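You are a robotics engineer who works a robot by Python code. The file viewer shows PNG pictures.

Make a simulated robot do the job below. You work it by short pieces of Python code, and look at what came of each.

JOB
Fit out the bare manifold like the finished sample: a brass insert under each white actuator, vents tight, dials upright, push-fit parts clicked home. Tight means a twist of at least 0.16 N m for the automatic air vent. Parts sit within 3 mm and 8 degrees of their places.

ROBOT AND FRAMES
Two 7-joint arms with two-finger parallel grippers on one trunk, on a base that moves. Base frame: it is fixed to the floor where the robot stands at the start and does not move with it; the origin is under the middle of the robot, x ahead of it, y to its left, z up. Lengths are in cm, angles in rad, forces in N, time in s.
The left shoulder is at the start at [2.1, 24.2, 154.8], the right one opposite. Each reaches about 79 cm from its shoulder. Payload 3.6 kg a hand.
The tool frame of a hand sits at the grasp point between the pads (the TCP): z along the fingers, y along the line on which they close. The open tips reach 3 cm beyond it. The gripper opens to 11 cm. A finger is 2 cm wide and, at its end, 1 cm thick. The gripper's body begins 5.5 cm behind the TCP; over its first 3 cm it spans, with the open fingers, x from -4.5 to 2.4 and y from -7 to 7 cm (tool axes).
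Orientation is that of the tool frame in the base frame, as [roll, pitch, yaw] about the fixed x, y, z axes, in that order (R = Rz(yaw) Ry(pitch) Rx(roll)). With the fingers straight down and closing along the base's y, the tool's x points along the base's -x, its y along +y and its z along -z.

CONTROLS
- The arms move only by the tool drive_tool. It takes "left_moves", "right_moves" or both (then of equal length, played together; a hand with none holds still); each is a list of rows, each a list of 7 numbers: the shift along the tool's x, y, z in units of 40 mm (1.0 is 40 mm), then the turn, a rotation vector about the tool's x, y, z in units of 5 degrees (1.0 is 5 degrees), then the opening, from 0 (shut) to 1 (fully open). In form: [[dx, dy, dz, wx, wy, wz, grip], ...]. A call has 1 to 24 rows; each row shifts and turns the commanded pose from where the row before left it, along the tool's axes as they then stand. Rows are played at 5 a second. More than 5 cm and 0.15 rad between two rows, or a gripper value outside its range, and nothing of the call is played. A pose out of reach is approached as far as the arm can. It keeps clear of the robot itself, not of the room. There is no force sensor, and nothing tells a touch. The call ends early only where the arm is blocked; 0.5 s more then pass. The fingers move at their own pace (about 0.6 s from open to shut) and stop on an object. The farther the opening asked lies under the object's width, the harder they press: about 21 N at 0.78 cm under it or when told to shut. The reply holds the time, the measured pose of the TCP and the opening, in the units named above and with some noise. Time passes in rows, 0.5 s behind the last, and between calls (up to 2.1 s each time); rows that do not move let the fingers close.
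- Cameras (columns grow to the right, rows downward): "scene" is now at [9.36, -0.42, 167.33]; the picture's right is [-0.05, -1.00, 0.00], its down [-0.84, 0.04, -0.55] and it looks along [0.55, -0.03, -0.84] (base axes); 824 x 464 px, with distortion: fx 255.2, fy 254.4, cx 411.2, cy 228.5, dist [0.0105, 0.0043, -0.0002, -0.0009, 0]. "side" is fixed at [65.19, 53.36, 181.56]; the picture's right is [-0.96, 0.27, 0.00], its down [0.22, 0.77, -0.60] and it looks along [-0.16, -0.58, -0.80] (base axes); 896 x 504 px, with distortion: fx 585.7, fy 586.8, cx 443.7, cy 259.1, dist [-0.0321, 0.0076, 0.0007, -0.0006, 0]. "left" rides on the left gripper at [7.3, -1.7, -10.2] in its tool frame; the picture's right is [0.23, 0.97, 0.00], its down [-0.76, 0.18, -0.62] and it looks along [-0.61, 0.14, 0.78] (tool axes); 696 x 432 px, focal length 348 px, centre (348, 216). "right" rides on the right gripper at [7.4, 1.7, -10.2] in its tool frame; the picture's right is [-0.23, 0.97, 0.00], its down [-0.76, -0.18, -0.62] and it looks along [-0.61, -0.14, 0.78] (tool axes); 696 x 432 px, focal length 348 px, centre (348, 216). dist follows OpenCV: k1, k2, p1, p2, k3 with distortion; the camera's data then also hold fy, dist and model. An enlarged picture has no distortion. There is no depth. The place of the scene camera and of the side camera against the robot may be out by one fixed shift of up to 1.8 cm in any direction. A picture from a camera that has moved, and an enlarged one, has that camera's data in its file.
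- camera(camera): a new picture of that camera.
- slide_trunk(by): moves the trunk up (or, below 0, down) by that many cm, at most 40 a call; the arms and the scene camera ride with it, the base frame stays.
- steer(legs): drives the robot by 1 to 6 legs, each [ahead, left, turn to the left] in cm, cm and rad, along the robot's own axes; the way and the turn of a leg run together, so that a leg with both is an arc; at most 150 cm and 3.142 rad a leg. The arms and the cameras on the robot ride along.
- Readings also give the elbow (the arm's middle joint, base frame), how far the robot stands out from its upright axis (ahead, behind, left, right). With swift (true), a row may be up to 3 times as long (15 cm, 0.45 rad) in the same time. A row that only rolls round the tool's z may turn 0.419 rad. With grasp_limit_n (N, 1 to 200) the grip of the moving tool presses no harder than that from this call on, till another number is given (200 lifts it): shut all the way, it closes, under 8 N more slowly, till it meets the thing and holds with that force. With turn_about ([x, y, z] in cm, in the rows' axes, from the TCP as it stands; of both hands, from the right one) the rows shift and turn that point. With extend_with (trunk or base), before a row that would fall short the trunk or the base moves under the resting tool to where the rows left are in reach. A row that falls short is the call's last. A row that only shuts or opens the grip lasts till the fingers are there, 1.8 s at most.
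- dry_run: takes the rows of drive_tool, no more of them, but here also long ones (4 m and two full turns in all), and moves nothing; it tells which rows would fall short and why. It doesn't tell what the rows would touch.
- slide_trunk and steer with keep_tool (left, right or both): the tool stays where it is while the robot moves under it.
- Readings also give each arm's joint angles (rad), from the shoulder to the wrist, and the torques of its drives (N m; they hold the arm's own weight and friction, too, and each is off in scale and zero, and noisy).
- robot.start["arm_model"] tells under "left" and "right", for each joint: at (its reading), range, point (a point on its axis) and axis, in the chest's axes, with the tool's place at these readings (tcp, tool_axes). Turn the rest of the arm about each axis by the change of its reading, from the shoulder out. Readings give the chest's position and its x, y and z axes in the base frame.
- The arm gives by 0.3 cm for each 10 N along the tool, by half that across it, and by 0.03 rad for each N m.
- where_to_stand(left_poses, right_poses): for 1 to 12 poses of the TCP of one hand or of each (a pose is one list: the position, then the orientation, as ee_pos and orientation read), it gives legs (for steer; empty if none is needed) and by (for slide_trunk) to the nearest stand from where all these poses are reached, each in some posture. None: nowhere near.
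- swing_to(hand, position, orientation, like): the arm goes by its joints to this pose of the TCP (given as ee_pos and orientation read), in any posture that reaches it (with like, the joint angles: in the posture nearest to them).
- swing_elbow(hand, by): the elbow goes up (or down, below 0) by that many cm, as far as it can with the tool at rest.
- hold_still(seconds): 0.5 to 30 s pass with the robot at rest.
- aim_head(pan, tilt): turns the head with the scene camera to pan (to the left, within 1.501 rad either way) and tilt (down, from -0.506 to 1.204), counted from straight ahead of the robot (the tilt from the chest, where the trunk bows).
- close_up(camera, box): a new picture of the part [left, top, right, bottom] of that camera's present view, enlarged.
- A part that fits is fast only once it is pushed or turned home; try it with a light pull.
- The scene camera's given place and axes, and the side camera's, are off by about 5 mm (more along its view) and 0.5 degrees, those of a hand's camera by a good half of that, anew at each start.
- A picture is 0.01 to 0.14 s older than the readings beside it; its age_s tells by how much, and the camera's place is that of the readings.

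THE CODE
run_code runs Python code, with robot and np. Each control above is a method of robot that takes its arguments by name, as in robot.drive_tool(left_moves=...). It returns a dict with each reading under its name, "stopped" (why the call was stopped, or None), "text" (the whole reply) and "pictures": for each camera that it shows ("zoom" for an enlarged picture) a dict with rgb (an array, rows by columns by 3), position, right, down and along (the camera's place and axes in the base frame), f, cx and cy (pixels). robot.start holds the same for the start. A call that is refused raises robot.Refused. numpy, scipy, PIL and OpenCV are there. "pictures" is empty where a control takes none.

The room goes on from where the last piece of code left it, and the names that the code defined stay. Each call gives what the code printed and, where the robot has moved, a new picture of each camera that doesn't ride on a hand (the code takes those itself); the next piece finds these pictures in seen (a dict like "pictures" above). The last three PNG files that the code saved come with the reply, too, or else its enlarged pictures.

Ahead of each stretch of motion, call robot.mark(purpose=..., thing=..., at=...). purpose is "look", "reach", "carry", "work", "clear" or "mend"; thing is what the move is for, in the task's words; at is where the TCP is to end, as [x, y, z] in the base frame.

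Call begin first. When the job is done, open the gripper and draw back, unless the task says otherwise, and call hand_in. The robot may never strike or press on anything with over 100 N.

Request:
begin()

```text
The code runs in /workdir/runs/start0.
time_s: 0.0
left_ee_pos: [45.82, 12.49, 130.78]
left_orientation: [-3.141, 0.001, 3.141]
left_grip_width: 11.01
left_joint angles: [1.243, 0.485, -1.267, 1.625, 2.025, -2.14, 1.813]
left_joint torques: [16.9, 1.31, 10.56, 1.3, 0.03, 0.02, 0.06]
left_elbow: [29.54, 36.16, 146.55]
right_ee_pos: [42.86, -29.77, 119.9]
right_orientation: [-3.141, 0.001, -3.142]
right_grip_width: 11.02
right_joint angles: [0.449, -0.182, 0.361, 1.7, 0.892, -2.805, 0.815]
right_joint torques: [12.61, 0.05, -1.43, 5.68, 0.17, 0.1, 0.0]
right_elbow: [17.9, -19.38, 128.07]
trunk travel left (down, up): [-66.1, 10.2]
robot x, y, heading: [-0.35, 0.11, -0.001]
stands out: [51.4, 27.8, 43.4, 36.8]
chest position: [0.13, 0.06, 154.86]
chest axes: [[1.0, 0.0, -0.0028], [0.0, 1.0, 0.0], [0.0028, 0.0, 1.0]]
head pan, tilt: [-0.052, 0.993]
at 0 s; pictures: scene, side
```

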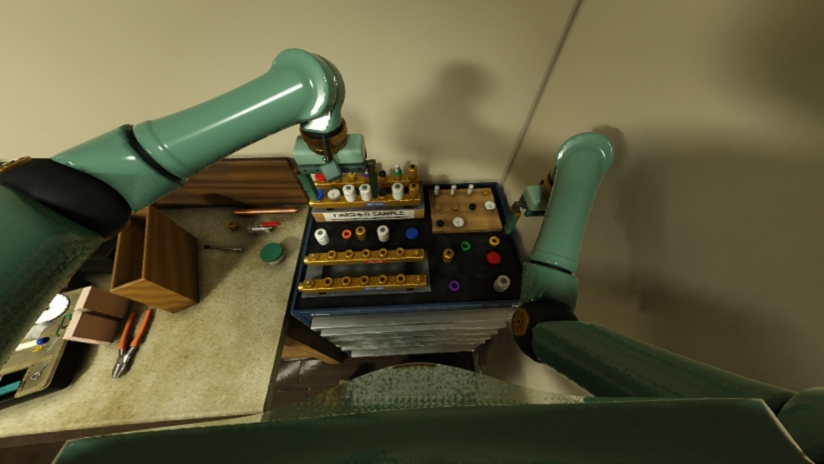

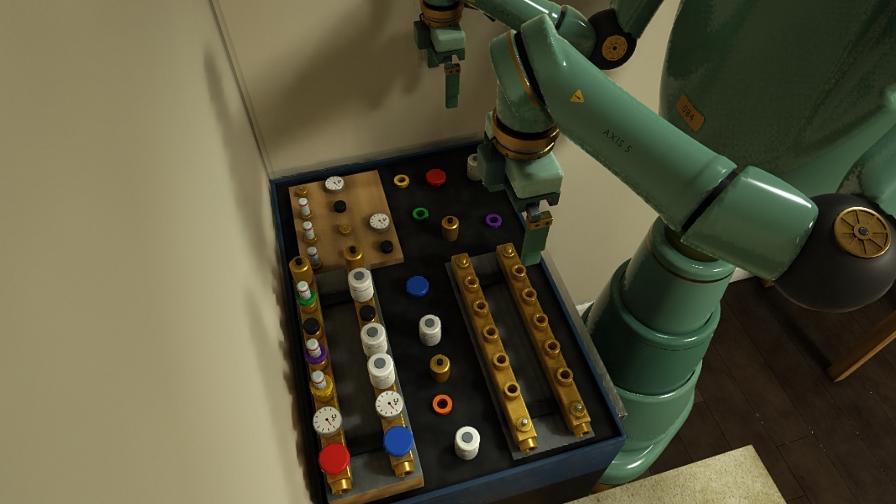

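```python
import json
def desc(d,ind=0):
    for k,v in d.items():
        if isinstance(v,dict):
            print(' '*ind+k+':'); desc(v,ind+2)
        elif isinstance(v,np.ndarray) and v.size>30: print(' '*ind+k,v.shape)
        else: print(' '*ind+k,str(v)[:1500])
desc(robot.start)
from PIL import Image
r=robot.close_up(camera='side',box=[270,230,470,504]); desc(r['pictures'])
Image.fromarray(r['pictures']['zoom']['rgb']).save('a.png')
r=robot.close_up(camera='side',box=[270,140,530,290]);Image.fromarray(r['pictures']['zoom']['rgb']).save('b.png')
r=robot.close_up(camera='scene',box=[290,150,530,320]);Image.fromarray(r['pictures']['zoom']['rgb']).save('c.png')
```

```text
stopped None
text time_s: 0.0
left_ee_pos: [45.82, 12.49, 130.78]
left_orientation: [-3.141, 0.001, 3.141]
left_grip_width: 11.01
left_joint angles: [1.243, 0.485, -1.267, 1.625, 2.025, -2.14, 1.813]
left_joint torques: [16.9, 1.31, 10.56, 1.3, 0.03, 0.02, 0.06]
left_elbow: [29.54, 36.16, 146.55]
right_ee_pos: [42.86, -29.77, 119.9]
right_orientation: [-3.141, 0.001, -3.142]
right_grip_width: 11.02
right_joint angles: [0.449, -0.182, 0.361, 1.7, 0.892, -2.805, 0.815]
right_joint torques: [12.61, 0.05, -1.43, 5.68, 0.17, 0.1, 0.0]
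right_elbow: [17.9, -19.38, 128.07]
trunk travel left (down, up): [-66.1, 10.2]
robot x, y, heading: [-0.35, 0.11, -0.001]
stands out: [51.4, 27.8, 43.4, 36.8]
chest position: [0.13, 0.06, 154.86]
chest axes: [[1.0, 0.0, -0.0028], [0.0, 1.0, 0.0], [0.0028, 0.0, 1.0]]
head pan, tilt: [-0.052, 0.993]
time_s 0.0
left_ee_pos [45.82, 12.49, 130.78]
left_orientation [-3.141, 0.001, 3.141]
left_grip_width 11.01
left_joint angles [1.243, 0.485, -1.267, 1.625, 2.025, -2.14, 1.813]
left_joint torques [16.9, 1.31, 10.56, 1.3, 0.03, 0.02, 0.06]
left_elbow [29.54, 36.16, 146.55]
right_ee_pos [42.86, -29.77, 119.9]
right_orientation [-3.141, 0.001, -3.142]
right_grip_width 11.02
right_joint angles [0.449, -0.182, 0.361, 1.7, 0.892, -2.805, 0.815]
right_joint torques [12.61, 0.05, -1.43, 5.68, 0.17, 0.1, 0.0]
right_elbow [17.9, -19.38, 128.07]
trunk travel left (down, up) [-66.1, 10.2]
robot x, y, heading [-0.35, 0.11, -0.001]
stands out [51.4, 27.8, 43.4, 36.8]
chest position [0.13, 0.06, 154.86]
chest axes [[1.0, 0.0, -0.0028], [0.0, 1.0, 0.0], [0.0028, 0.0, 1.0]]
head pan, tilt [-0.052, 0.993]
pictures:
  scene:
    position [  9.36  -0.42 167.33]
    right [-0.0516 -0.9987  0.    ]
    down [-0.8366  0.0432 -0.5461]
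    along [ 0.5454 -0.0282 -0.8377]
    f 255.2
    cx 411.2
    cy 228.5
    fy 254.4
    dist [ 0.0105  0.0043 -0.0002 -0.0009  0.    ]
    model radial
    age_s 0.037
    rgb (464, 824, 3)
  right:
    position [ 35.44 -28.04 130.16]
    right [ 2.276e-01  9.738e-01 -7.000e-04]
    down [ 0.7615 -0.1774  0.6235]
    along [ 0.607  -0.1424 -0.7819]
    f 348.5
    cx 348.0
    cy 216.0
    age_s 0.043
    rgb (432, 696, 3)
  left:
    position [ 38.57  10.76 141.18]
    right [-2.274e-01  9.738e-01  4.000e-04]
    down [0.7617 0.1775 0.623 ]
    along [ 0.6067  0.142  -0.7822]
    f 348.5
    cx 348.0
    cy 216.0
    age_s 0.017
    rgb (432, 696, 3)
  side:
    position [ 65.19  53.36 181.56]
    right [-0.9622  0.2723  0.    ]
    down [ 0.2175  0.7686 -0.6016]
    along [-0.1638 -0.5789 -0.7988]
    f 585.7
    cx 443.7
    cy 259.1
    fy 586.8
    dist [-0.0321  0.0076  0.0007 -0.0006  0.    ]
    model radial
    age_s 0.028
    rgb (504, 896, 3)
arm_model:
  left:
    at [1.24215, 0.48573, -1.26746, 1.62577, 2.02423, -2.13925, 1.81375]
    range [[-1.15192, 2.96706], [-0.40143, 2.56563], [-2.56563, 2.56563], [0.03491, 2.51327], [-2.86234, 2.86234], [-2.86234, 2.86234], [-3.00197, 3.00197]]
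    point [[1.94, 17.37, 0.03], [1.94, 24.17, 0.03], [9.77, 28.54, -2.64], [29.56, 36.28, -8.46], [36.43, 29.5, -7.85], [45.66, 12.49, -4.82], [45.67, 12.49, -10.32]]
    axis [[0.0, -1.0, 0.0], [0.3224, 0.0, 0.9466], [-0.8371, -0.4669, 0.2851], [-0.1757, -0.2642, -0.9483], [-0.4713, 0.8683, -0.1545], [-0.8419, 0.2077, 0.498], [-0.0026, -0.0001, 1.0]]
    slides [False, False, False, False, False, False, False]
    tcp [45.71, 12.49, -23.82]
    tool_axes [[-1.0, -0.0007, -0.0026], [-0.0007, 1.0, 0.0001], [0.0026, 0.0001, -1.0]]
  right:
    at [0.44803, -0.18186, 0.36146, 1.70065, 0.89256, -2.80457, 0.81577]
    range [[-1.15192, 2.96706], [-0.40143, 2.56563], [-2.56563, 2.56563], [0.03491, 2.51327], [-2.86234, 2.86234], [-2.86234, 2.86234], [-3.00197, 3.00197]]
    point [[1.94, -17.37, 0.03], [1.94, -24.17, 0.03], [5.93, -22.48, -8.27], [17.78, -19.54, -26.61], [26.79, -22.54, -24.8], [42.61, -29.76, -15.8], [42.63, -29.76, -21.3]]
    axis [[0.0, -1.0, 0.0], [-0.9011, 0.0, -0.4336], [0.4265, 0.1809, -0.8862], [-0.2452, -0.92, -0.3058], [0.8081, -0.3682, 0.4598], [0.6321, -0.5934, -0.4983], [0.0028, -0.0001, -1.0]]
    slides [False, False, False, False, False, False, False]
    tcp [42.67, -29.76, -34.8]
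    tool_axes [[-1.0, -0.0001, -0.0028], [-0.0001, 1.0, -0.0001], [0.0028, -0.0001, -1.0]]
zoom:
  position [ 65.19  53.36 181.56]
  right [-0.9622  0.2723  0.    ]
  down [ 0.2175  0.7686 -0.6016]
  along [-0.1638 -0.5789 -0.7988]
  f 1076.1
  cx 584.1
  cy 53.4
  age_s 0.028
  rgb (506, 896, 3)
at 0 s; pictures: a.png, b.png, c.png
```

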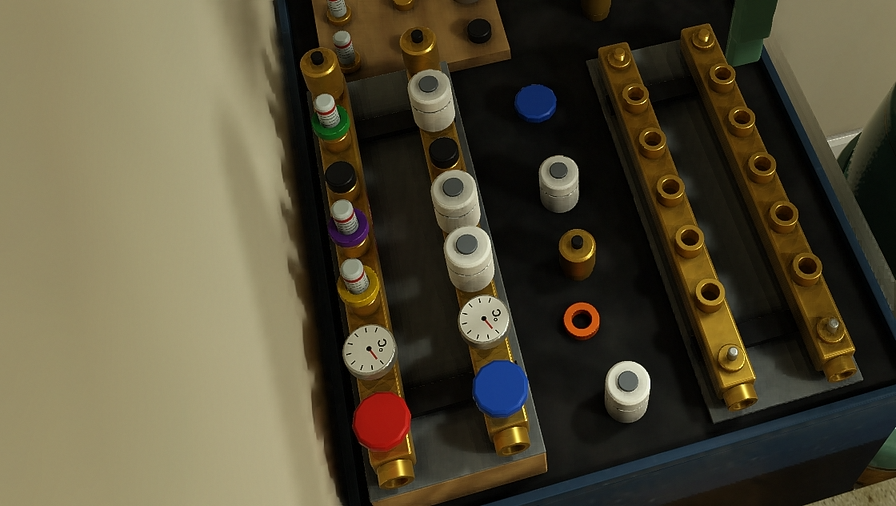

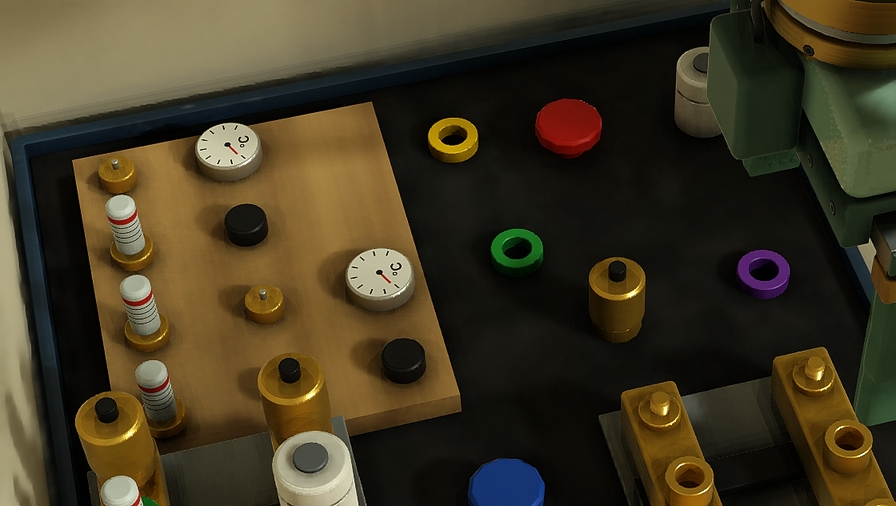

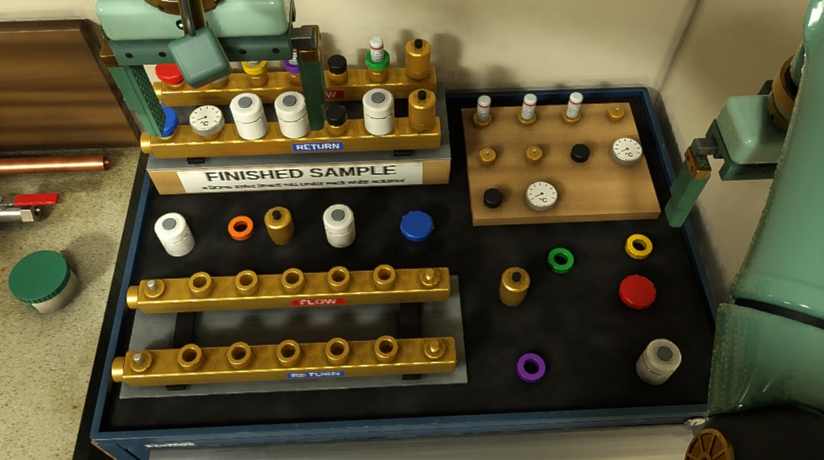

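```python
import cv2
def save(p,name): Image.fromarray(p['rgb']).save(name)
L0=robot.camera(camera='left')['pictures']['left']; save(L0,'a.png')
R0=robot.camera(camera='right')['pictures']['right']; save(R0,'b.png')
r=robot.close_up(camera='scene',box=[305,160,430,230]);save(r['pictures']['zoom'],'c.png')
```

```text
at 0 s; pictures: a.png, b.png, c.png
```

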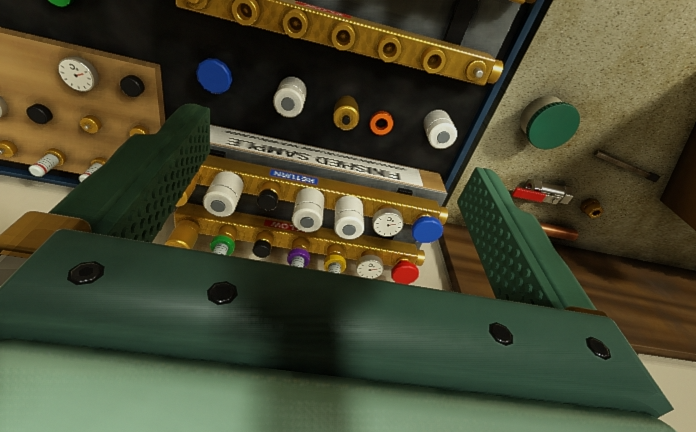

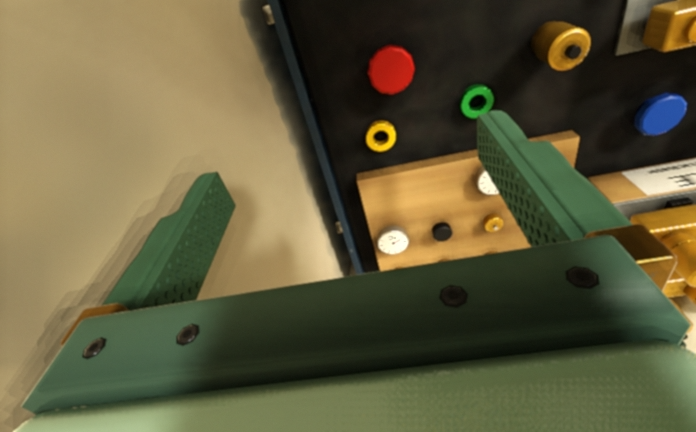

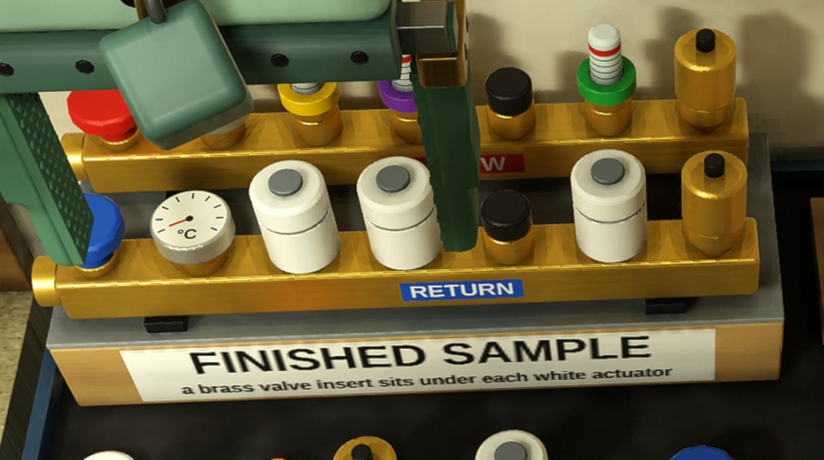

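```python
def zoom(cam,box,name=None):
    p=robot.close_up(camera=cam,box=list(box))['pictures']['zoom']
    if name: save(p,name)
    return p
zoom('scene',[295,240,370,300],'a.png');zoom('scene',[360,240,435,300],'b.png');zoom('scene',[425,175,510,240],'c.png')
```

```text
at 0 s; pictures: a.png, b.png, c.png
```

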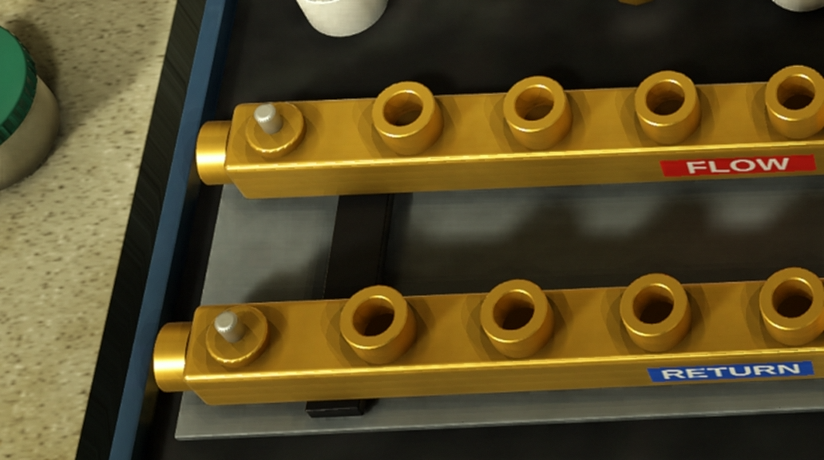

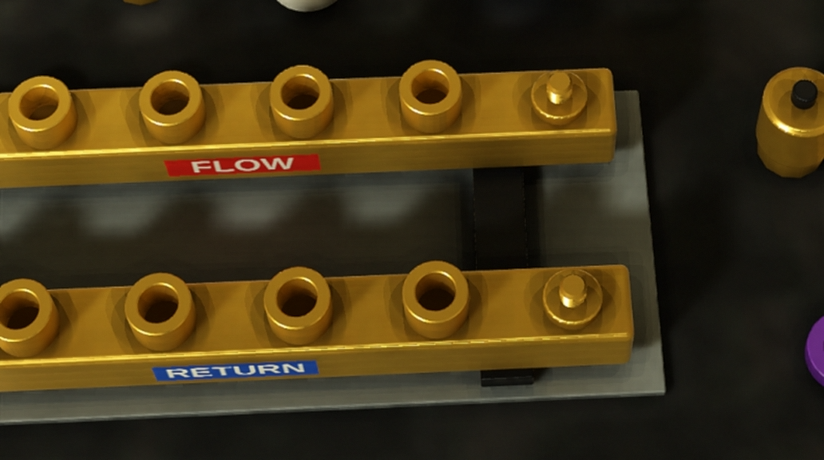

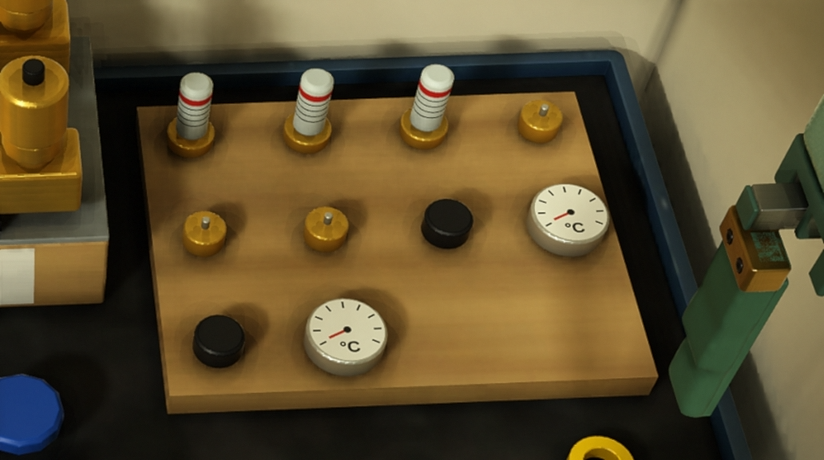

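```python
zoom('side',[280,380,430,490],'a.png');zoom('side',[480,350,630,460],'b.png');zoom('side',[430,230,580,330],'c.png')
```

```text
at 0 s; pictures: a.png, b.png, c.png
```

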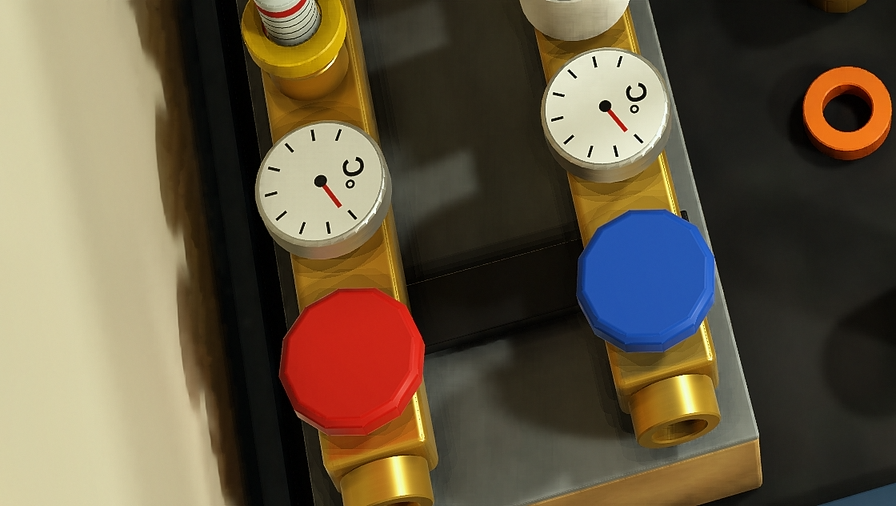

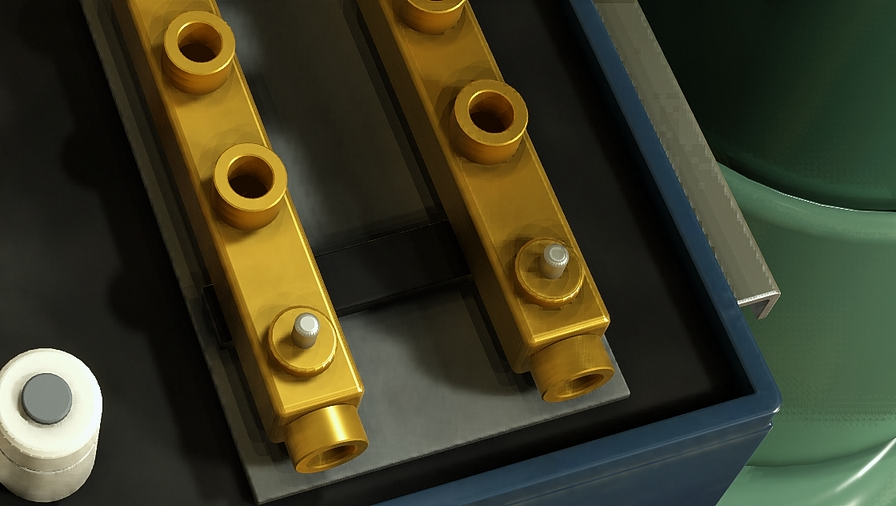

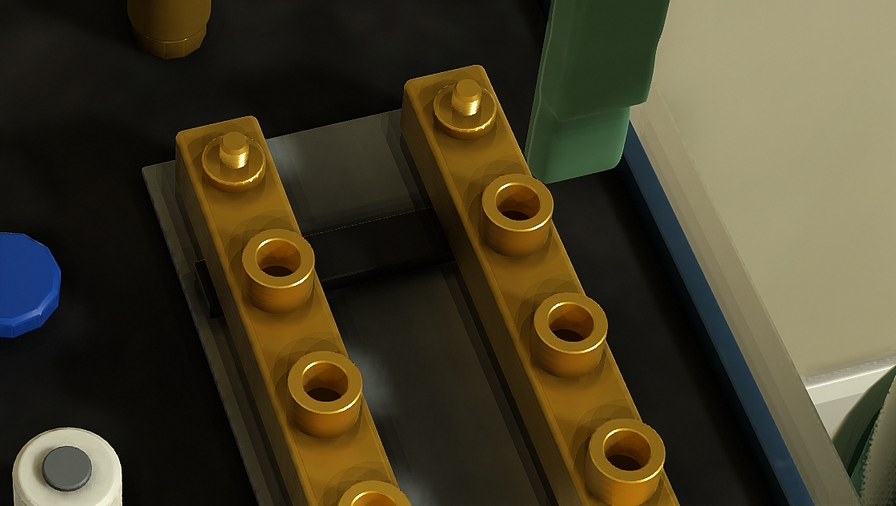

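```python
from scipy.spatial.transform import Rotation as Rot
from scipy.optimize import least_squares
np.set_printoptions(precision=3,suppress=True,linewidth=160)
def Rcam(p):
    M=np.array([p['right'],p['down'],p['along']],float).T
    u,s,vt=np.linalg.svd(M); return u@vt
def ray(p,u,v):
    d=Rcam(p)@np.array([(u-p['cx'])/p['f'],(v-p['cy'])/p['f'],1.]); return np.array(p['position'],float),d/np.linalg.norm(d)
def proj(p,X):
    X=np.atleast_2d(X); c=(X-np.array(p['position']))@Rcam(p)
    return np.c_[p['f']*c[:,0]/c[:,2]+p['cx'],p['f']*c[:,1]/c[:,2]+p['cy']]
def tri(rays):
    A=np.zeros((3,3));b=np.zeros(3)
    for o,d in rays:
        M=np.eye(3)-np.outer(d,d);A+=M;b+=M@o
    X=np.linalg.solve(A,b)
    return X,[float(np.linalg.norm(np.cross(X-o,d))) for o,d in rays]
def onz(p,u,v,z):
    o,d=ray(p,u,v); return o+d*(z-o[2])/d[2]
sa=zoom('scene',[295,240,370,300]);sb=zoom('scene',[360,240,435,300]);sc=zoom('scene',[425,175,510,240])
da=zoom('side',[280,380,430,490]);db=zoom('side',[480,350,630,460]);dc=zoom('side',[430,230,580,330])
pairs={'F1':[(sa,404,103),(db,250,176),(L0,434,62)],'F2':[(sa,536,97),(db,199,39),(L0,389,49)],'F0':[(sa,266,111),(db,307,325),(L0,480,74)],'R1':[(sa,377,311),(db,491,113)],'R0':[(sa,226,321),(db,556,256)],
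'F6':[(sb,560,80),(dc,234,142)],'F5':[(sb,430,82),(dc,278,257),(L0,245,13)],'F4':[(sb,300,87),(dc,325,381),(L0,295,25)],'R6':[(sb,573,285),(dc,467,90)],'R5':[(sb,435,286),(dc,517,202)],'R4':[(sb,297,292),(dc,571,322)],'R3':[(sb,159,298),(dc,627,451)]}
for k,v in pairs.items():
    print(k,*tri([ray(*o) for o in v[:2]]), *(tri([ray(*o) for o in v]) if len(v)>2 else []))
```

```text
F1 [ 45.283  20.85  100.857] [0.20588746195959284, 0.20588746195959437] [ 45.719  21.333 101.566] [0.9540161043942534, 0.34415940202388523, 1.12139440231489]
F2 [ 45.261  15.795 100.94 ] [0.2328635119523465, 0.23286351195235241] [ 45.672  16.298 101.499] [0.8707677948073451, 0.3986184274453503, 1.0599310942916744]
F0 [ 45.241  26.06  100.822] [0.22734928236215496, 0.22734928236217897] [ 45.677  26.53  101.713] [1.0577583927241023, 0.3218422390712769, 1.1881964263612192]
R1 [ 36.884  20.861 100.815] [0.170727456169893, 0.1707274561698952]
R0 [ 36.805  26.117 100.896] [0.25342687095558364, 0.25342687095559896]
F6 [ 45.184  -4.2   100.722] [0.346495753194008, 0.34649575319400266]
F5 [ 45.228   0.848 100.896] [0.3059355629401604, 0.3059355629401623] [ 45.742   1.338 101.082] [0.8003708641642003, 0.5893439793758409, 1.1260404933908992]
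F4 [ 45.24    5.867 100.903] [0.2772572186400947, 0.2772572186400921] [ 45.704   6.375 101.208] [0.8059960029980713, 0.5202070789412122, 1.0816196525882567]
R6 [ 36.75   -4.142 100.756] [0.3567290076030402, 0.35672900760304405]
R5 [ 36.839   0.902 100.956] [0.2925102319447895, 0.29251023194478987]
R4 [ 36.834   5.903 100.971] [0.26044063426769454, 0.260440634267691]
R3 [ 36.864  10.899 100.898] [0.22631590109697589, 0.22631590109696836]
at 0 s; pictures: 017_zoom.png, 018_zoom.png, 019_zoom.png
```

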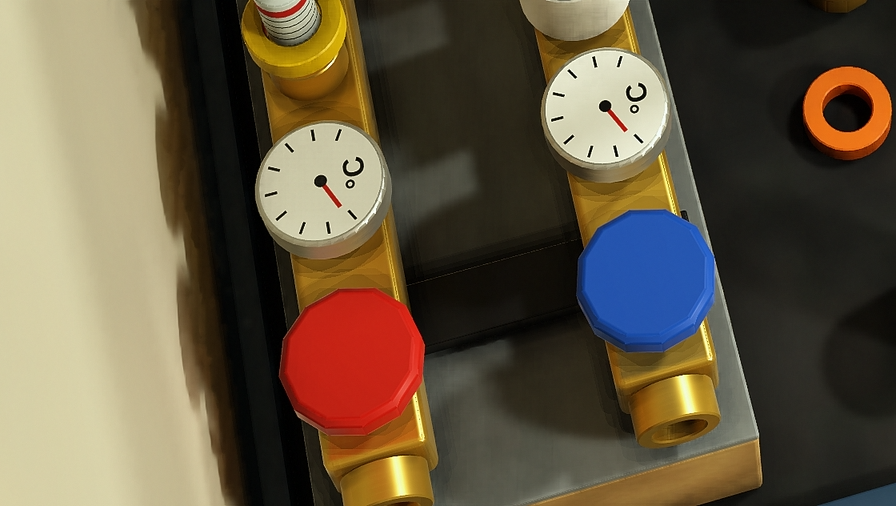

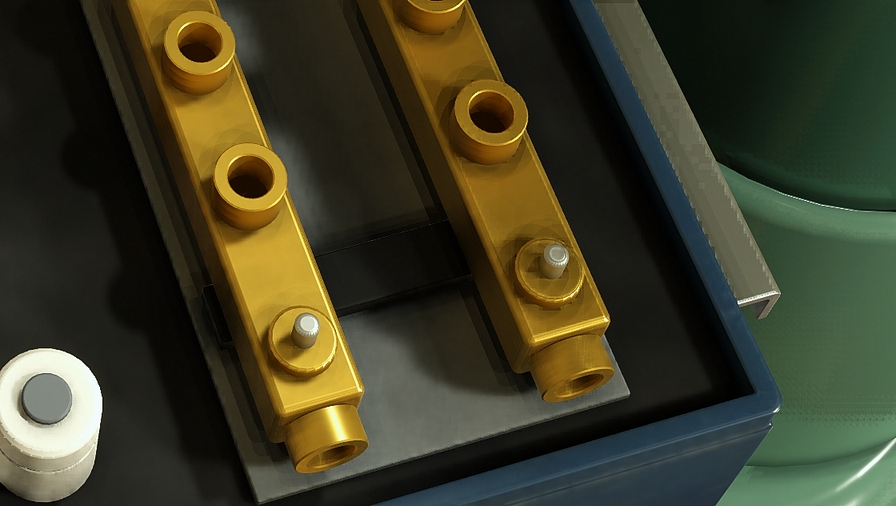

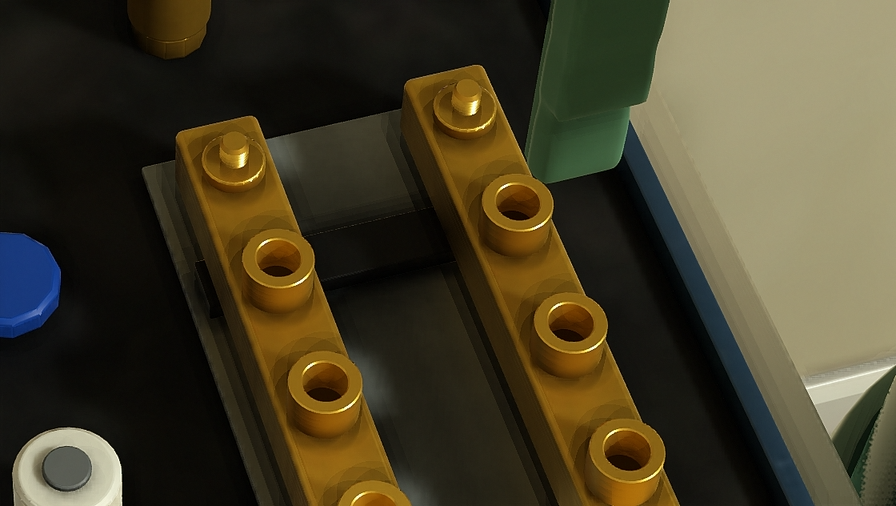

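```python
d1=zoom('side',[270,230,470,504]);d2=zoom('side',[270,140,530,290]);s1=zoom('scene',[290,150,530,320]);s2=zoom('scene',[305,160,430,230])
pairs2={'actB':[(s1,169,223),(d1,627,380)],'orange':[(s1,241,226),(d1,581,318)],'ventA':[(s1,277,213),(d1,577,241)],'actA':[(s1,339,213),(d1,558,170)],'blue':[(s1,417,224),(d1,535,101)],
'ventB':[(s1,516,275),(d2,617,268)],'green':[(s1,561,258),(d2,517,247)],'yellow':[(s1,639,244),(d2,453,134)],'red':[(s1,638,290),(d2,568,121)],'purple':[(s1,531,366),(d2,763,268)],'actC':[(s1,665,352),(d2,707,62)],
'm1':[(sc,196,83),(d2,151,371)],'m2':[(sc,316,79),(d2,135,285)],'m3':[(sc,436,74),(d2,120,205)],'i3':[(sc,543,105),(d2,114,162)],'i2':[(sc,329,215),(d2,262,292)],'cap2':[(sc,447,215),(d2,245,218)],'cap1':[(sc,218,334),(d2,403,354)],'dial2':[(sc,570,212),(d2,227,145)],'dial1':[(sc,347,329),(d2,379,272)],
'SventF':[(s2,705,36),(d1,319,57)],'SventR':[(s2,714,160),(d1,417,35)],'SmF5':[(s2,603,34),(d1,324,102)],'ScapF':[(s2,508,82),(d1,340,173)],'ScapR':[(s2,505,206),(d1,443,150)],'SactR5':[(s2,607,169),(d1,429,83)],'SactR3':[(s2,393,177),(d1,453,186)],'SactR2':[(s2,285,181),(d1,467,243)],'SdialR':[(s2,189,218),(d1,484,318)],'Sred':[(s2,100,108),(d1,382,419)],
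'trayc1':[(sc,575,92),(d2,73,160)],'trayc2':[(sc,657,377),(d2,372,102)],'trayc3':[(sc,167,396),(d2,459,396)],'trayc3b':[(sc,168,413),(d2,461,411)]}
P0={}
for k,v in {**pairs,**pairs2}.items():
    X,e=tri([ray(*o) for o in v[:2]]);P0[k]=X
    if k in pairs2: print(k,X,round(e[0],2))
P0['i1']=onz(sc,205,220,P0['i2'][2]);print(P0['i1'])
zoom('scene',[440,0,700,330],'a.png')
zoom('side',[270,250,420,400],'b.png')
zoom('side',[280,170,410,270],'c.png')
```

```text
actB [53.629 25.661 99.66 ] 0.31
orange [55.243 18.268 95.859] 0.34
ventA [54.222 13.208 99.864] 0.27
actA [53.965  5.998 99.678] 0.26
blue [53.693 -3.249 97.138] 0.4
ventB [ 44.671 -13.699 100.086] 0.42
green [ 48.772 -20.122  96.043] 0.44
yellow [ 50.232 -29.852  96.072] 0.5
red [ 43.561 -27.855  97.292] 0.49
purple [ 35.644 -14.637  96.194] 0.46
actC [ 35.009 -27.91   99.935] 0.39
m1 [ 70.049 -12.843 100.806] 0.46
m2 [ 70.035 -18.838 100.821] 0.5
m3 [ 70.048 -24.836 100.837] 0.5
i3 [ 70.099 -30.893  98.168] 0.52
i2 [ 63.543 -18.901  98.135] 0.46
cap2 [ 63.498 -24.791  97.869] 0.51
cap1 [ 56.956 -12.729  97.893] 0.46
dial2 [ 63.537 -30.961  97.68 ] 0.53
dial1 [ 56.986 -18.838  97.824] 0.47
SventF [ 71.68   -4.227 109.455] 0.31
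SventR [ 63.365  -4.216 109.533] 0.33
SmF5 [ 71.804   0.752 109.778] 0.38
ScapF [ 71.784   5.724 106.763] 0.34
ScapR [ 63.434   5.803 106.772] 0.3
SactR5 [ 63.31    0.782 109.265] 0.34
SactR3 [ 63.366  10.763 109.18 ] 0.32
SactR2 [ 63.352  15.776 109.174] 0.29
SdialR [ 63.376  20.813 106.818] 0.28
Sred [ 71.642  26.146 106.314] 0.55
trayc1 [ 72.534 -33.582  96.32 ] 0.53
trayc2 [ 54.433 -33.377  96.511] 0.51
trayc3 [ 54.524 -10.193  96.498] 0.46
trayc3b [ 54.489 -10.323  94.999] 0.42
[ 63.115 -12.469  98.135]
at 0 s; pictures: a.png, b.png, c.png
```

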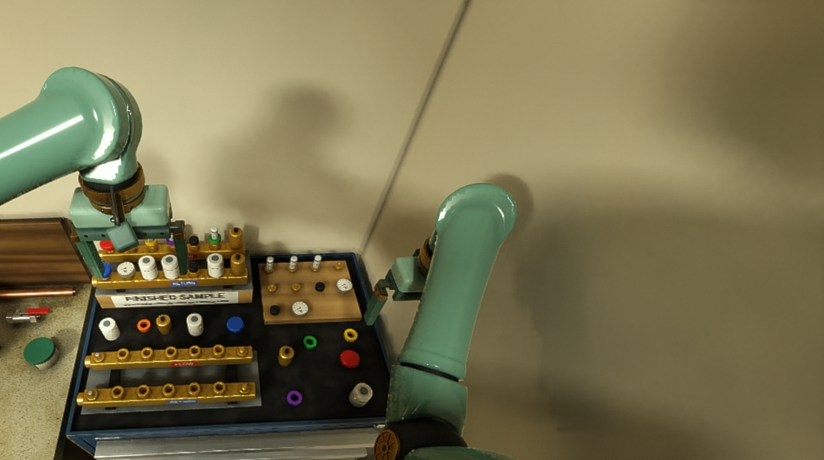

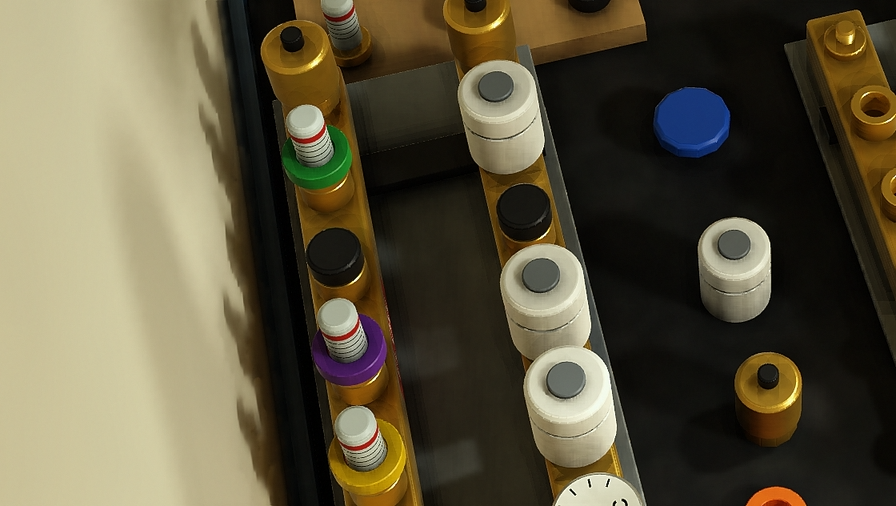

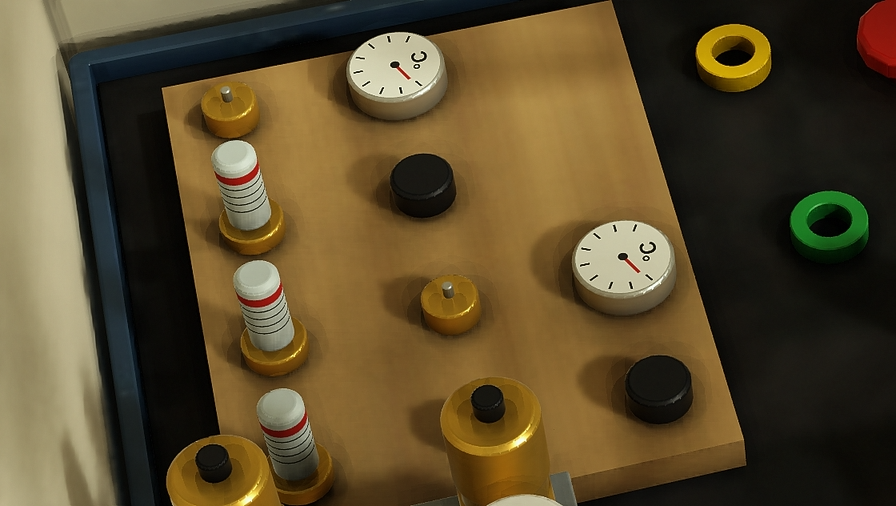

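```python
for i in range(4):
    r=robot.camera(camera='left'); p=r['pictures']['left']
    print(r.get('time_s'),list(r.keys()),p['position'],p['right'],p['along'])
print(r['text'])
r=robot.close_up(camera='left',box=[400,30,516,102]);print(r['text'],r['pictures']['zoom']['f'],r['pictures']['zoom']['position'],r['pictures']['zoom']['rgb'].shape)
save(r['pictures']['zoom'],'a.png')
zoom('right',[350,30,582,174],'b.png')
zoom('left',[0,30,232,174],'c.png')
print(robot.where_to_stand(right_poses=[[70,-31,97,np.pi,0,np.pi],[70,-13,99,np.pi,0,np.pi],[36,0,102,np.pi,0,np.pi],[45,21,102,np.pi,0,np.pi],[35,-28,97,np.pi,0,np.pi],[36,16,102,np.pi,0,np.pi]])['text'])
```

```text
None ['stopped', 'text', 'taken', 'pictures'] [ 38.57  10.76 141.18] [-0.227  0.974  0.   ] [ 0.607  0.142 -0.782]
None ['stopped', 'text', 'taken', 'pictures'] [ 38.57  10.76 141.18] [-0.227  0.974  0.   ] [ 0.607  0.142 -0.782]
None ['stopped', 'text', 'taken', 'pictures'] [ 38.57  10.76 141.18] [-0.227  0.974  0.   ] [ 0.607  0.142 -0.782]
None ['stopped', 'text', 'taken', 'pictures'] [ 38.57  10.76 141.18] [-0.227  0.974  0.   ] [ 0.607  0.142 -0.782]
taken
6.00 times; it has an f, cx and cy of its own 2091.2 [ 38.57  10.76 141.18] (432, 696, 3)
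legs: [[0.0, 0.0, 0.524]]
by: -60.0
at 0 s; pictures: scene, side, a.png, b.png, c.png
```

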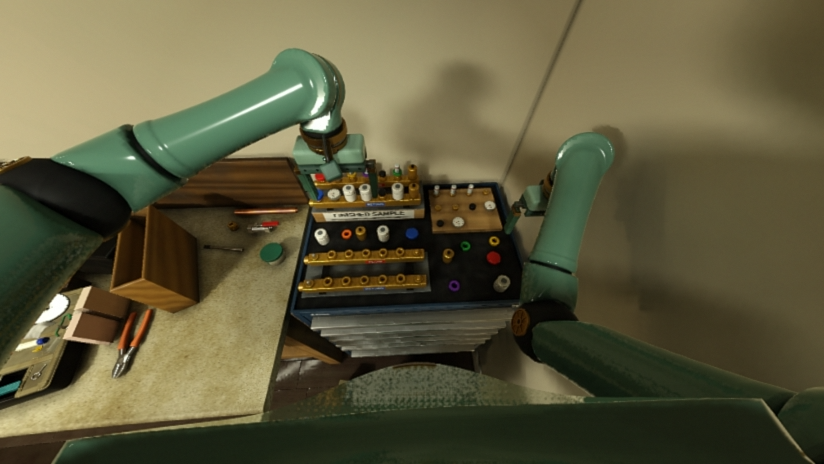

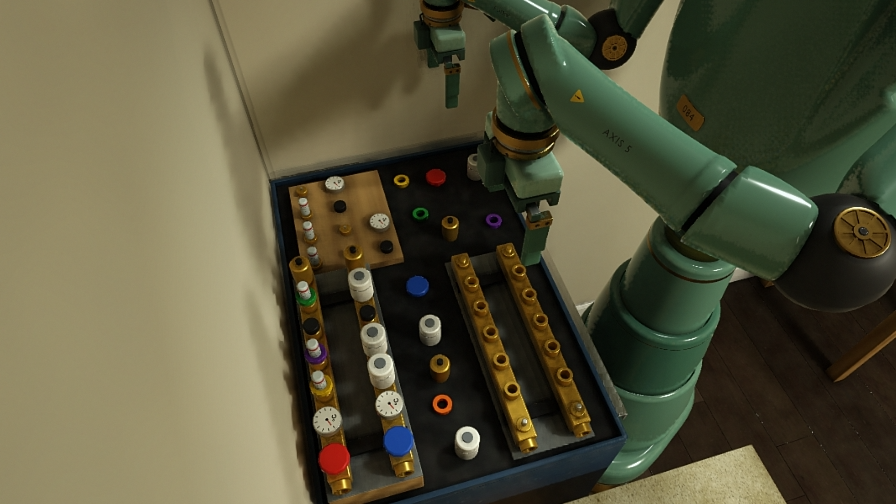

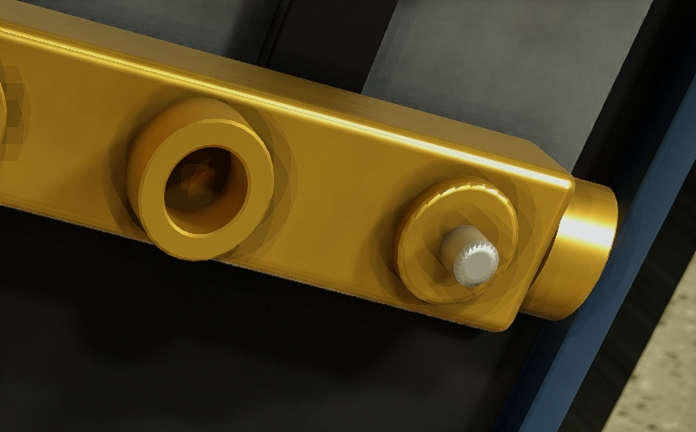

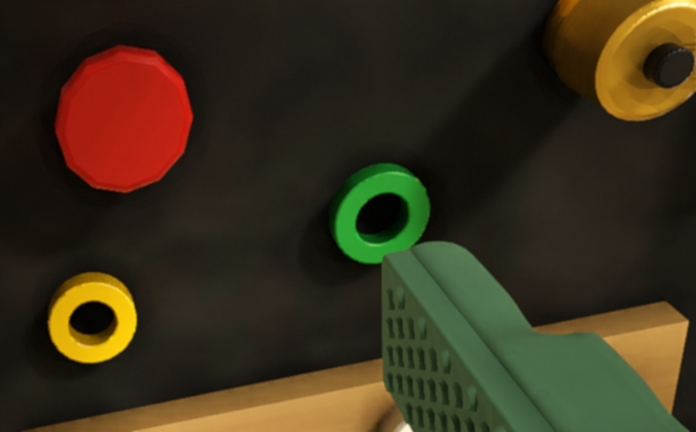

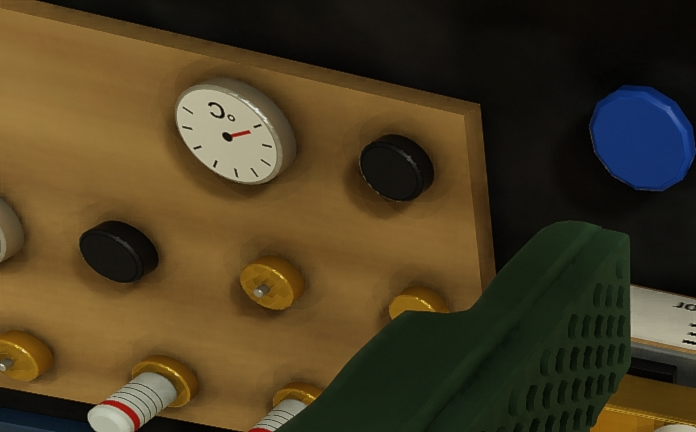

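```python
# ---- camera correction model: each camera has shift (cm) and rotation (rad) in its own axes
CAL={k:np.zeros(6) for k in ['side','scene','left','right']}
def tag(p,cam):
    p['cam']=cam; return p
def campose(p,cal=None):
    c=(cal or CAL)[p['cam']]; R=Rcam(p)
    return np.array(p['position'],float)+R@c[:3], R@Rot.from_rotvec(c[3:]).as_matrix()
def projc(p,X,cal=None):
    o,R=campose(p,cal); c=(np.atleast_2d(X)-o)@R
    return np.c_[p['f']*c[:,0]/c[:,2]+p['cx'],p['f']*c[:,1]/c[:,2]+p['cy']]
def rayc(p,u,v):
    o,R=campose(p); d=R@np.array([(u-p['cx'])/p['f'],(v-p['cy'])/p['f'],1.]); return o,d/np.linalg.norm(d)
def onzc(p,u,v,z):
    o,d=rayc(p,u,v); return o+d*(z-o[2])/d[2]
def zoom(cam,box,name=None):
    p=robot.close_up(camera=cam,box=[float(b) for b in box])['pictures']['zoom']; p['cam']=cam
    if name: save(p,name)
    return p
def snap(cam,name=None):
    p=robot.camera(camera=cam)['pictures'][cam]; p['cam']=cam
    if name: save(p,name)
    return p
for p in (sa,sb,sc,s1,s2): p['cam']='scene'
for p in (da,db,dc,d1,d2): p['cam']='side'
L0['cam']='left';R0['cam']='right'
Lz=zoom('left',[0,30,232,174]);Lz2=zoom('left',[400,30,516,102]);Rz=zoom('right',[350,30,582,174])
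OBS=[]
for k,v in {**pairs,**pairs2}.items():
    if k in('Sred',): continue
    for p,u,w in v: OBS.append((k,p,u,w,1.5 if p['f']>400 else 0.8))
OBS+= [('dial1',Lz,227,136,1.5),('i2',Lz,261,291,1.5),('blue',Lz,640,143,2),('trayc3',Lz,465,114,2),('trayc3b',Lz,480,103,2),('F1',Lz2,206,190,1.5),('F0',Lz2,477,265,1.5),
 ('actB',L0,437,136,1),('orange',L0,381,124,1),('actA',L0,288,104,1),('ventA',L0,346,118,1),('SdialR',L0,387,224,1),('SactR2',L0,348,229,1),('SactR3',L0,306,223,1),('SactR5',L0,218,206,1),
 ('red',Rz,124,122,2),('green',Rz,379,219,2),('yellow',Rz,92,322,2),('ventB',Rz,673,65,2),('dial2',R0,393,242,1),('i2',R0,494,226,1),('blue',R0,663,114,1.5),('cap2',R0,442,233,1)]
def BA(OBS,P,extra=None,verbose=True):
    names=sorted({o[0] for o in OBS}); cams=list(CAL)
    idx={n:i for i,n in enumerate(names)}
    cache=[(Rcam(o[1]),np.array(o[1]['position'],float)) for o in OBS]
    Rs=np.array([c[0] for c in cache]);os_=np.array([c[1] for c in cache])
    ci=np.array([cams.index(o[1]['cam']) for o in OBS]);pi=np.array([idx[o[0]] for o in OBS])
    uv=np.array([[(o[2]-o[1]['cx'])/o[1]['f'],(o[3]-o[1]['cy'])/o[1]['f']] for o in OBS]); w=np.array([o[1]['f']/o[4] for o in OBS])
    Rside=Rcam(d1);Rscene=Rcam(s1)
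    def res(x):
        C=x[:24].reshape(4,6);sh=x[24:27];X=x[27:].reshape(-1,3)
        dR=Rot.from_rotvec(C[:,3:]).as_matrix()
        c=np.einsum('nji,nj->ni',Rs,X[pi]-os_)-C[ci,:3]
        c=np.einsum('nji,nj->ni',dR[ci],c)
        r=((c[:,:2]/c[:,2:]-uv)*w[:,None]).ravel()
        pr=[(C[0,:3]-Rside.T@sh)/np.array([.4,.4,.7]),(C[1,:3]-Rscene.T@sh)/np.array([.4,.4,.7]),sh/1.0,C[0,3:]/.007,C[1,3:]/.007,C[2,:3]/.22,C[3,:3]/.22,C[2,3:]/.004,C[3,3:]/.004]
        if extra: pr.append(extra({n:X[i] for n,i in idx.items()},dict(zip(cams,C))))
        return np.concatenate([r]+pr)
    x0=np.concatenate([np.concatenate([CAL[c] for c in cams]),np.zeros(3)]+[P[n] for n in names])
    s=least_squares(res,x0,loss='soft_l1',f_scale=2.0)
    for i,c in enumerate(cams): CAL[c]=s.x[6*i:6*i+6].copy()
    Pn={n:s.x[27+3*i:30+3*i].copy() for n,i in idx.items()}
    r=s.fun[:2*len(OBS)].reshape(-1,2)
    cov=np.linalg.inv(s.jac.T@s.jac); sd=np.sqrt(np.diag(cov))
    if verbose:
        print('rms',np.sqrt((r**2).mean()),'shift',s.x[24:27])
        for i,c in enumerate(cams): print(c,CAL[c][:3],np.degrees(CAL[c][3:]),'sd',sd[6*i:6*i+3],np.degrees(sd[6*i+3:6*i+6]))
        for o,e in zip(OBS,r):
            if np.abs(e).max()>2.5: print('  out',o[0],o[1]['cam'],e)
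    return Pn,{n:sd[27+3*i:30+3*i] for n,i in idx.items()}
def flat(X,C):
    g=[n for n in X if len(n)==2 and n[0] in'FR' and n[1] in '12345']
    z=np.array([X[n][2] for n in g]); out=list((z-z.mean())/.02)
    for grp in (['orange','green','yellow','purple'],['actA','actB','actC'],['ventA','ventB'],['blue','red'],['dial1','dial2'],['m1','m2','m3']):
        z=np.array([X[n][2] for n in grp if n in X]); out+=list((z-z.mean())/.03)
    return np.array(out)
P,SD=BA(OBS,P0,flat)
for k in P: print(k,P[k],SD[k])
```

```text
rms 0.5149655947091263 shift [1.228 0.915 0.846]
side [-0.932  0.416 -1.154] [-0.341  0.11  -0.184] sd [0.388 0.337 0.539] [0.146 0.205 0.184]
scene [-1.211 -1.701 -0.178] [ 0.116  0.049 -0.185] sd [0.33  0.359 0.327] [0.23  0.201 0.149]
left [0.001 0.036 0.105] [-0.069  0.1   -0.218] sd [0.198 0.186 0.181] [0.197 0.167 0.157]
right [-0.094 -0.084 -0.093] [ 0.047 -0.079  0.138] sd [0.209 0.187 0.183] [0.205 0.211 0.196]
  out actB left [4.187 0.311]
F0 [ 46.618  27.329 101.904] [0.216 0.293 0.31 ]
F1 [ 46.604  22.106 101.787] [0.211 0.265 0.308]
F2 [ 46.604  17.042 101.79 ] [0.21  0.244 0.308]
F4 [ 46.62    7.146 101.786] [0.204 0.209 0.308]
F5 [ 46.644   2.157 101.785] [0.203 0.198 0.308]
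F6 [ 46.605  -2.92  101.559] [0.204 0.195 0.318]
R0 [ 38.167  27.336 101.846] [0.213 0.295 0.321]
R1 [ 38.258  22.103 101.783] [0.207 0.27  0.308]
R3 [ 38.264  12.155 101.784] [0.198 0.229 0.308]
R4 [ 38.248   7.152 101.787] [0.196 0.213 0.308]
R5 [ 38.264   2.158 101.784] [0.194 0.202 0.308]
R6 [ 38.188  -2.901 101.523] [0.194 0.197 0.324]
SactR2 [ 64.628  17.053 110.206] [0.28  0.252 0.285]
SactR3 [ 64.67   12.069 110.234] [0.279 0.233 0.285]
SactR5 [ 64.629   2.125 110.255] [0.278 0.206 0.286]
ScapF [ 73.038   7.076 107.823] [0.322 0.228 0.308]
ScapR [ 64.752   7.126 107.794] [0.282 0.222 0.303]
SdialR [ 64.647  22.07  107.866] [0.282 0.275 0.298]
SmF5 [ 73.064   2.128 110.812] [0.321 0.218 0.292]
SventF [ 72.971  -2.864 110.502] [0.326 0.213 0.299]
SventR [ 64.709  -2.871 110.517] [0.284 0.206 0.292]
actA [ 55.324   7.34  100.518] [0.245 0.224 0.339]
actB [ 54.983  26.715 100.512] [0.255 0.309 0.339]
actC [ 36.468 -26.746 100.516] [0.216 0.271 0.339]
blue [55.097 -1.89  98.138] [0.239 0.202 0.343]
cap1 [ 58.35  -11.393  98.769] [0.251 0.207 0.348]
cap2 [ 64.897 -23.45   98.694] [0.288 0.238 0.346]
dial1 [ 58.414 -17.53   98.66 ] [0.25  0.217 0.342]
dial2 [ 64.902 -29.505  98.654] [0.294 0.264 0.342]
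green [ 50.275 -18.851  96.877] [0.224 0.211 0.347]
i2 [ 64.937 -17.522  98.98 ] [0.281 0.217 0.34 ]
i3 [ 71.462 -29.473  99.074] [0.327 0.28  0.363]
m1 [ 71.373 -11.451 101.769] [0.308 0.213 0.323]
m2 [ 71.37  -17.432 101.769] [0.311 0.225 0.323]
m3 [ 71.394 -23.42  101.768] [0.316 0.244 0.323]
orange [56.601 19.555 96.88 ] [0.258 0.27  0.348]
purple [ 37.121 -13.465  96.88 ] [0.21  0.219 0.348]
red [ 45.049 -26.502  98.137] [0.208 0.233 0.344]
trayc1 [ 73.89  -32.147  97.232] [0.346 0.3   0.381]
trayc2 [ 55.881 -32.062  97.291] [0.26  0.288 0.376]
trayc3 [55.909 -8.896 97.376] [0.24  0.203 0.357]
trayc3b [55.897 -8.994 95.864] [0.241 0.203 0.367]
ventA [ 55.453  14.48  100.814] [0.25  0.246 0.316]
ventB [ 46.116 -12.469 100.819] [0.204 0.197 0.314]
yellow [ 51.717 -28.528  96.88 ] [0.234 0.248 0.348]
at 0 s; pictures: 036_zoom.png, 037_zoom.png, 038_zoom.png
```

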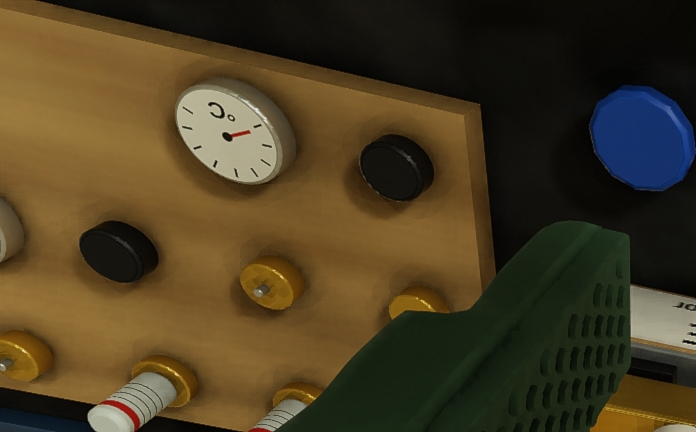

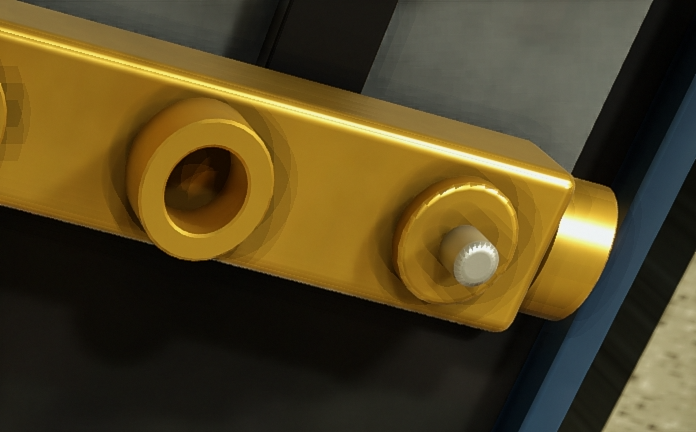

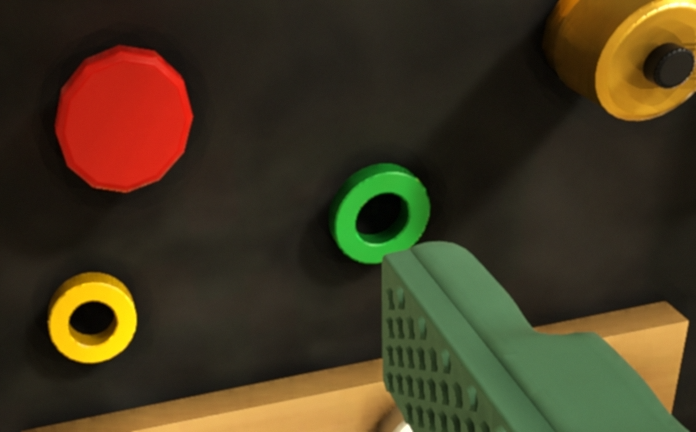

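```python
def tile(ps,name,cols=2):
    ims=[p['rgb'] if isinstance(p,dict) else p for p in ps]
    h=max(i.shape[0] for i in ims);w=max(i.shape[1] for i in ims)
    rows=(len(ims)+cols-1)//cols
    out=np.zeros((h*rows,w*cols,3),np.uint8)
    for n,i in enumerate(ims): out[(n//cols)*h:(n//cols)*h+i.shape[0],(n%cols)*w:(n%cols)*w+i.shape[1]]=i
    Image.fromarray(out).save(name)
fl1=zoom('left',[130,90,246,162]);fl2=zoom('left',[430,155,546,227]);fr1=zoom('right',[150,160,266,232]);fr2=zoom('right',[445,100,561,172])
def br(p,g=0.6): return (255*(p['rgb']/255.)**g).astype(np.uint8)
tile([br(x) for x in (fl1,fl2,fr1,fr2)],'a.png')
fs1=zoom('side',[470,190,620,274]);fs2=zoom('side',[380,35,530,119])
tile([br(fs1),br(fs2)],'b.png',1)
fc1=zoom('scene',[280,140,418,218]);fc2=zoom('scene',[460,170,598,248]);tile([br(fc1),br(fc2)],'c.png',1)
```

```text
at 0 s; pictures: a.png, b.png, c.png
```

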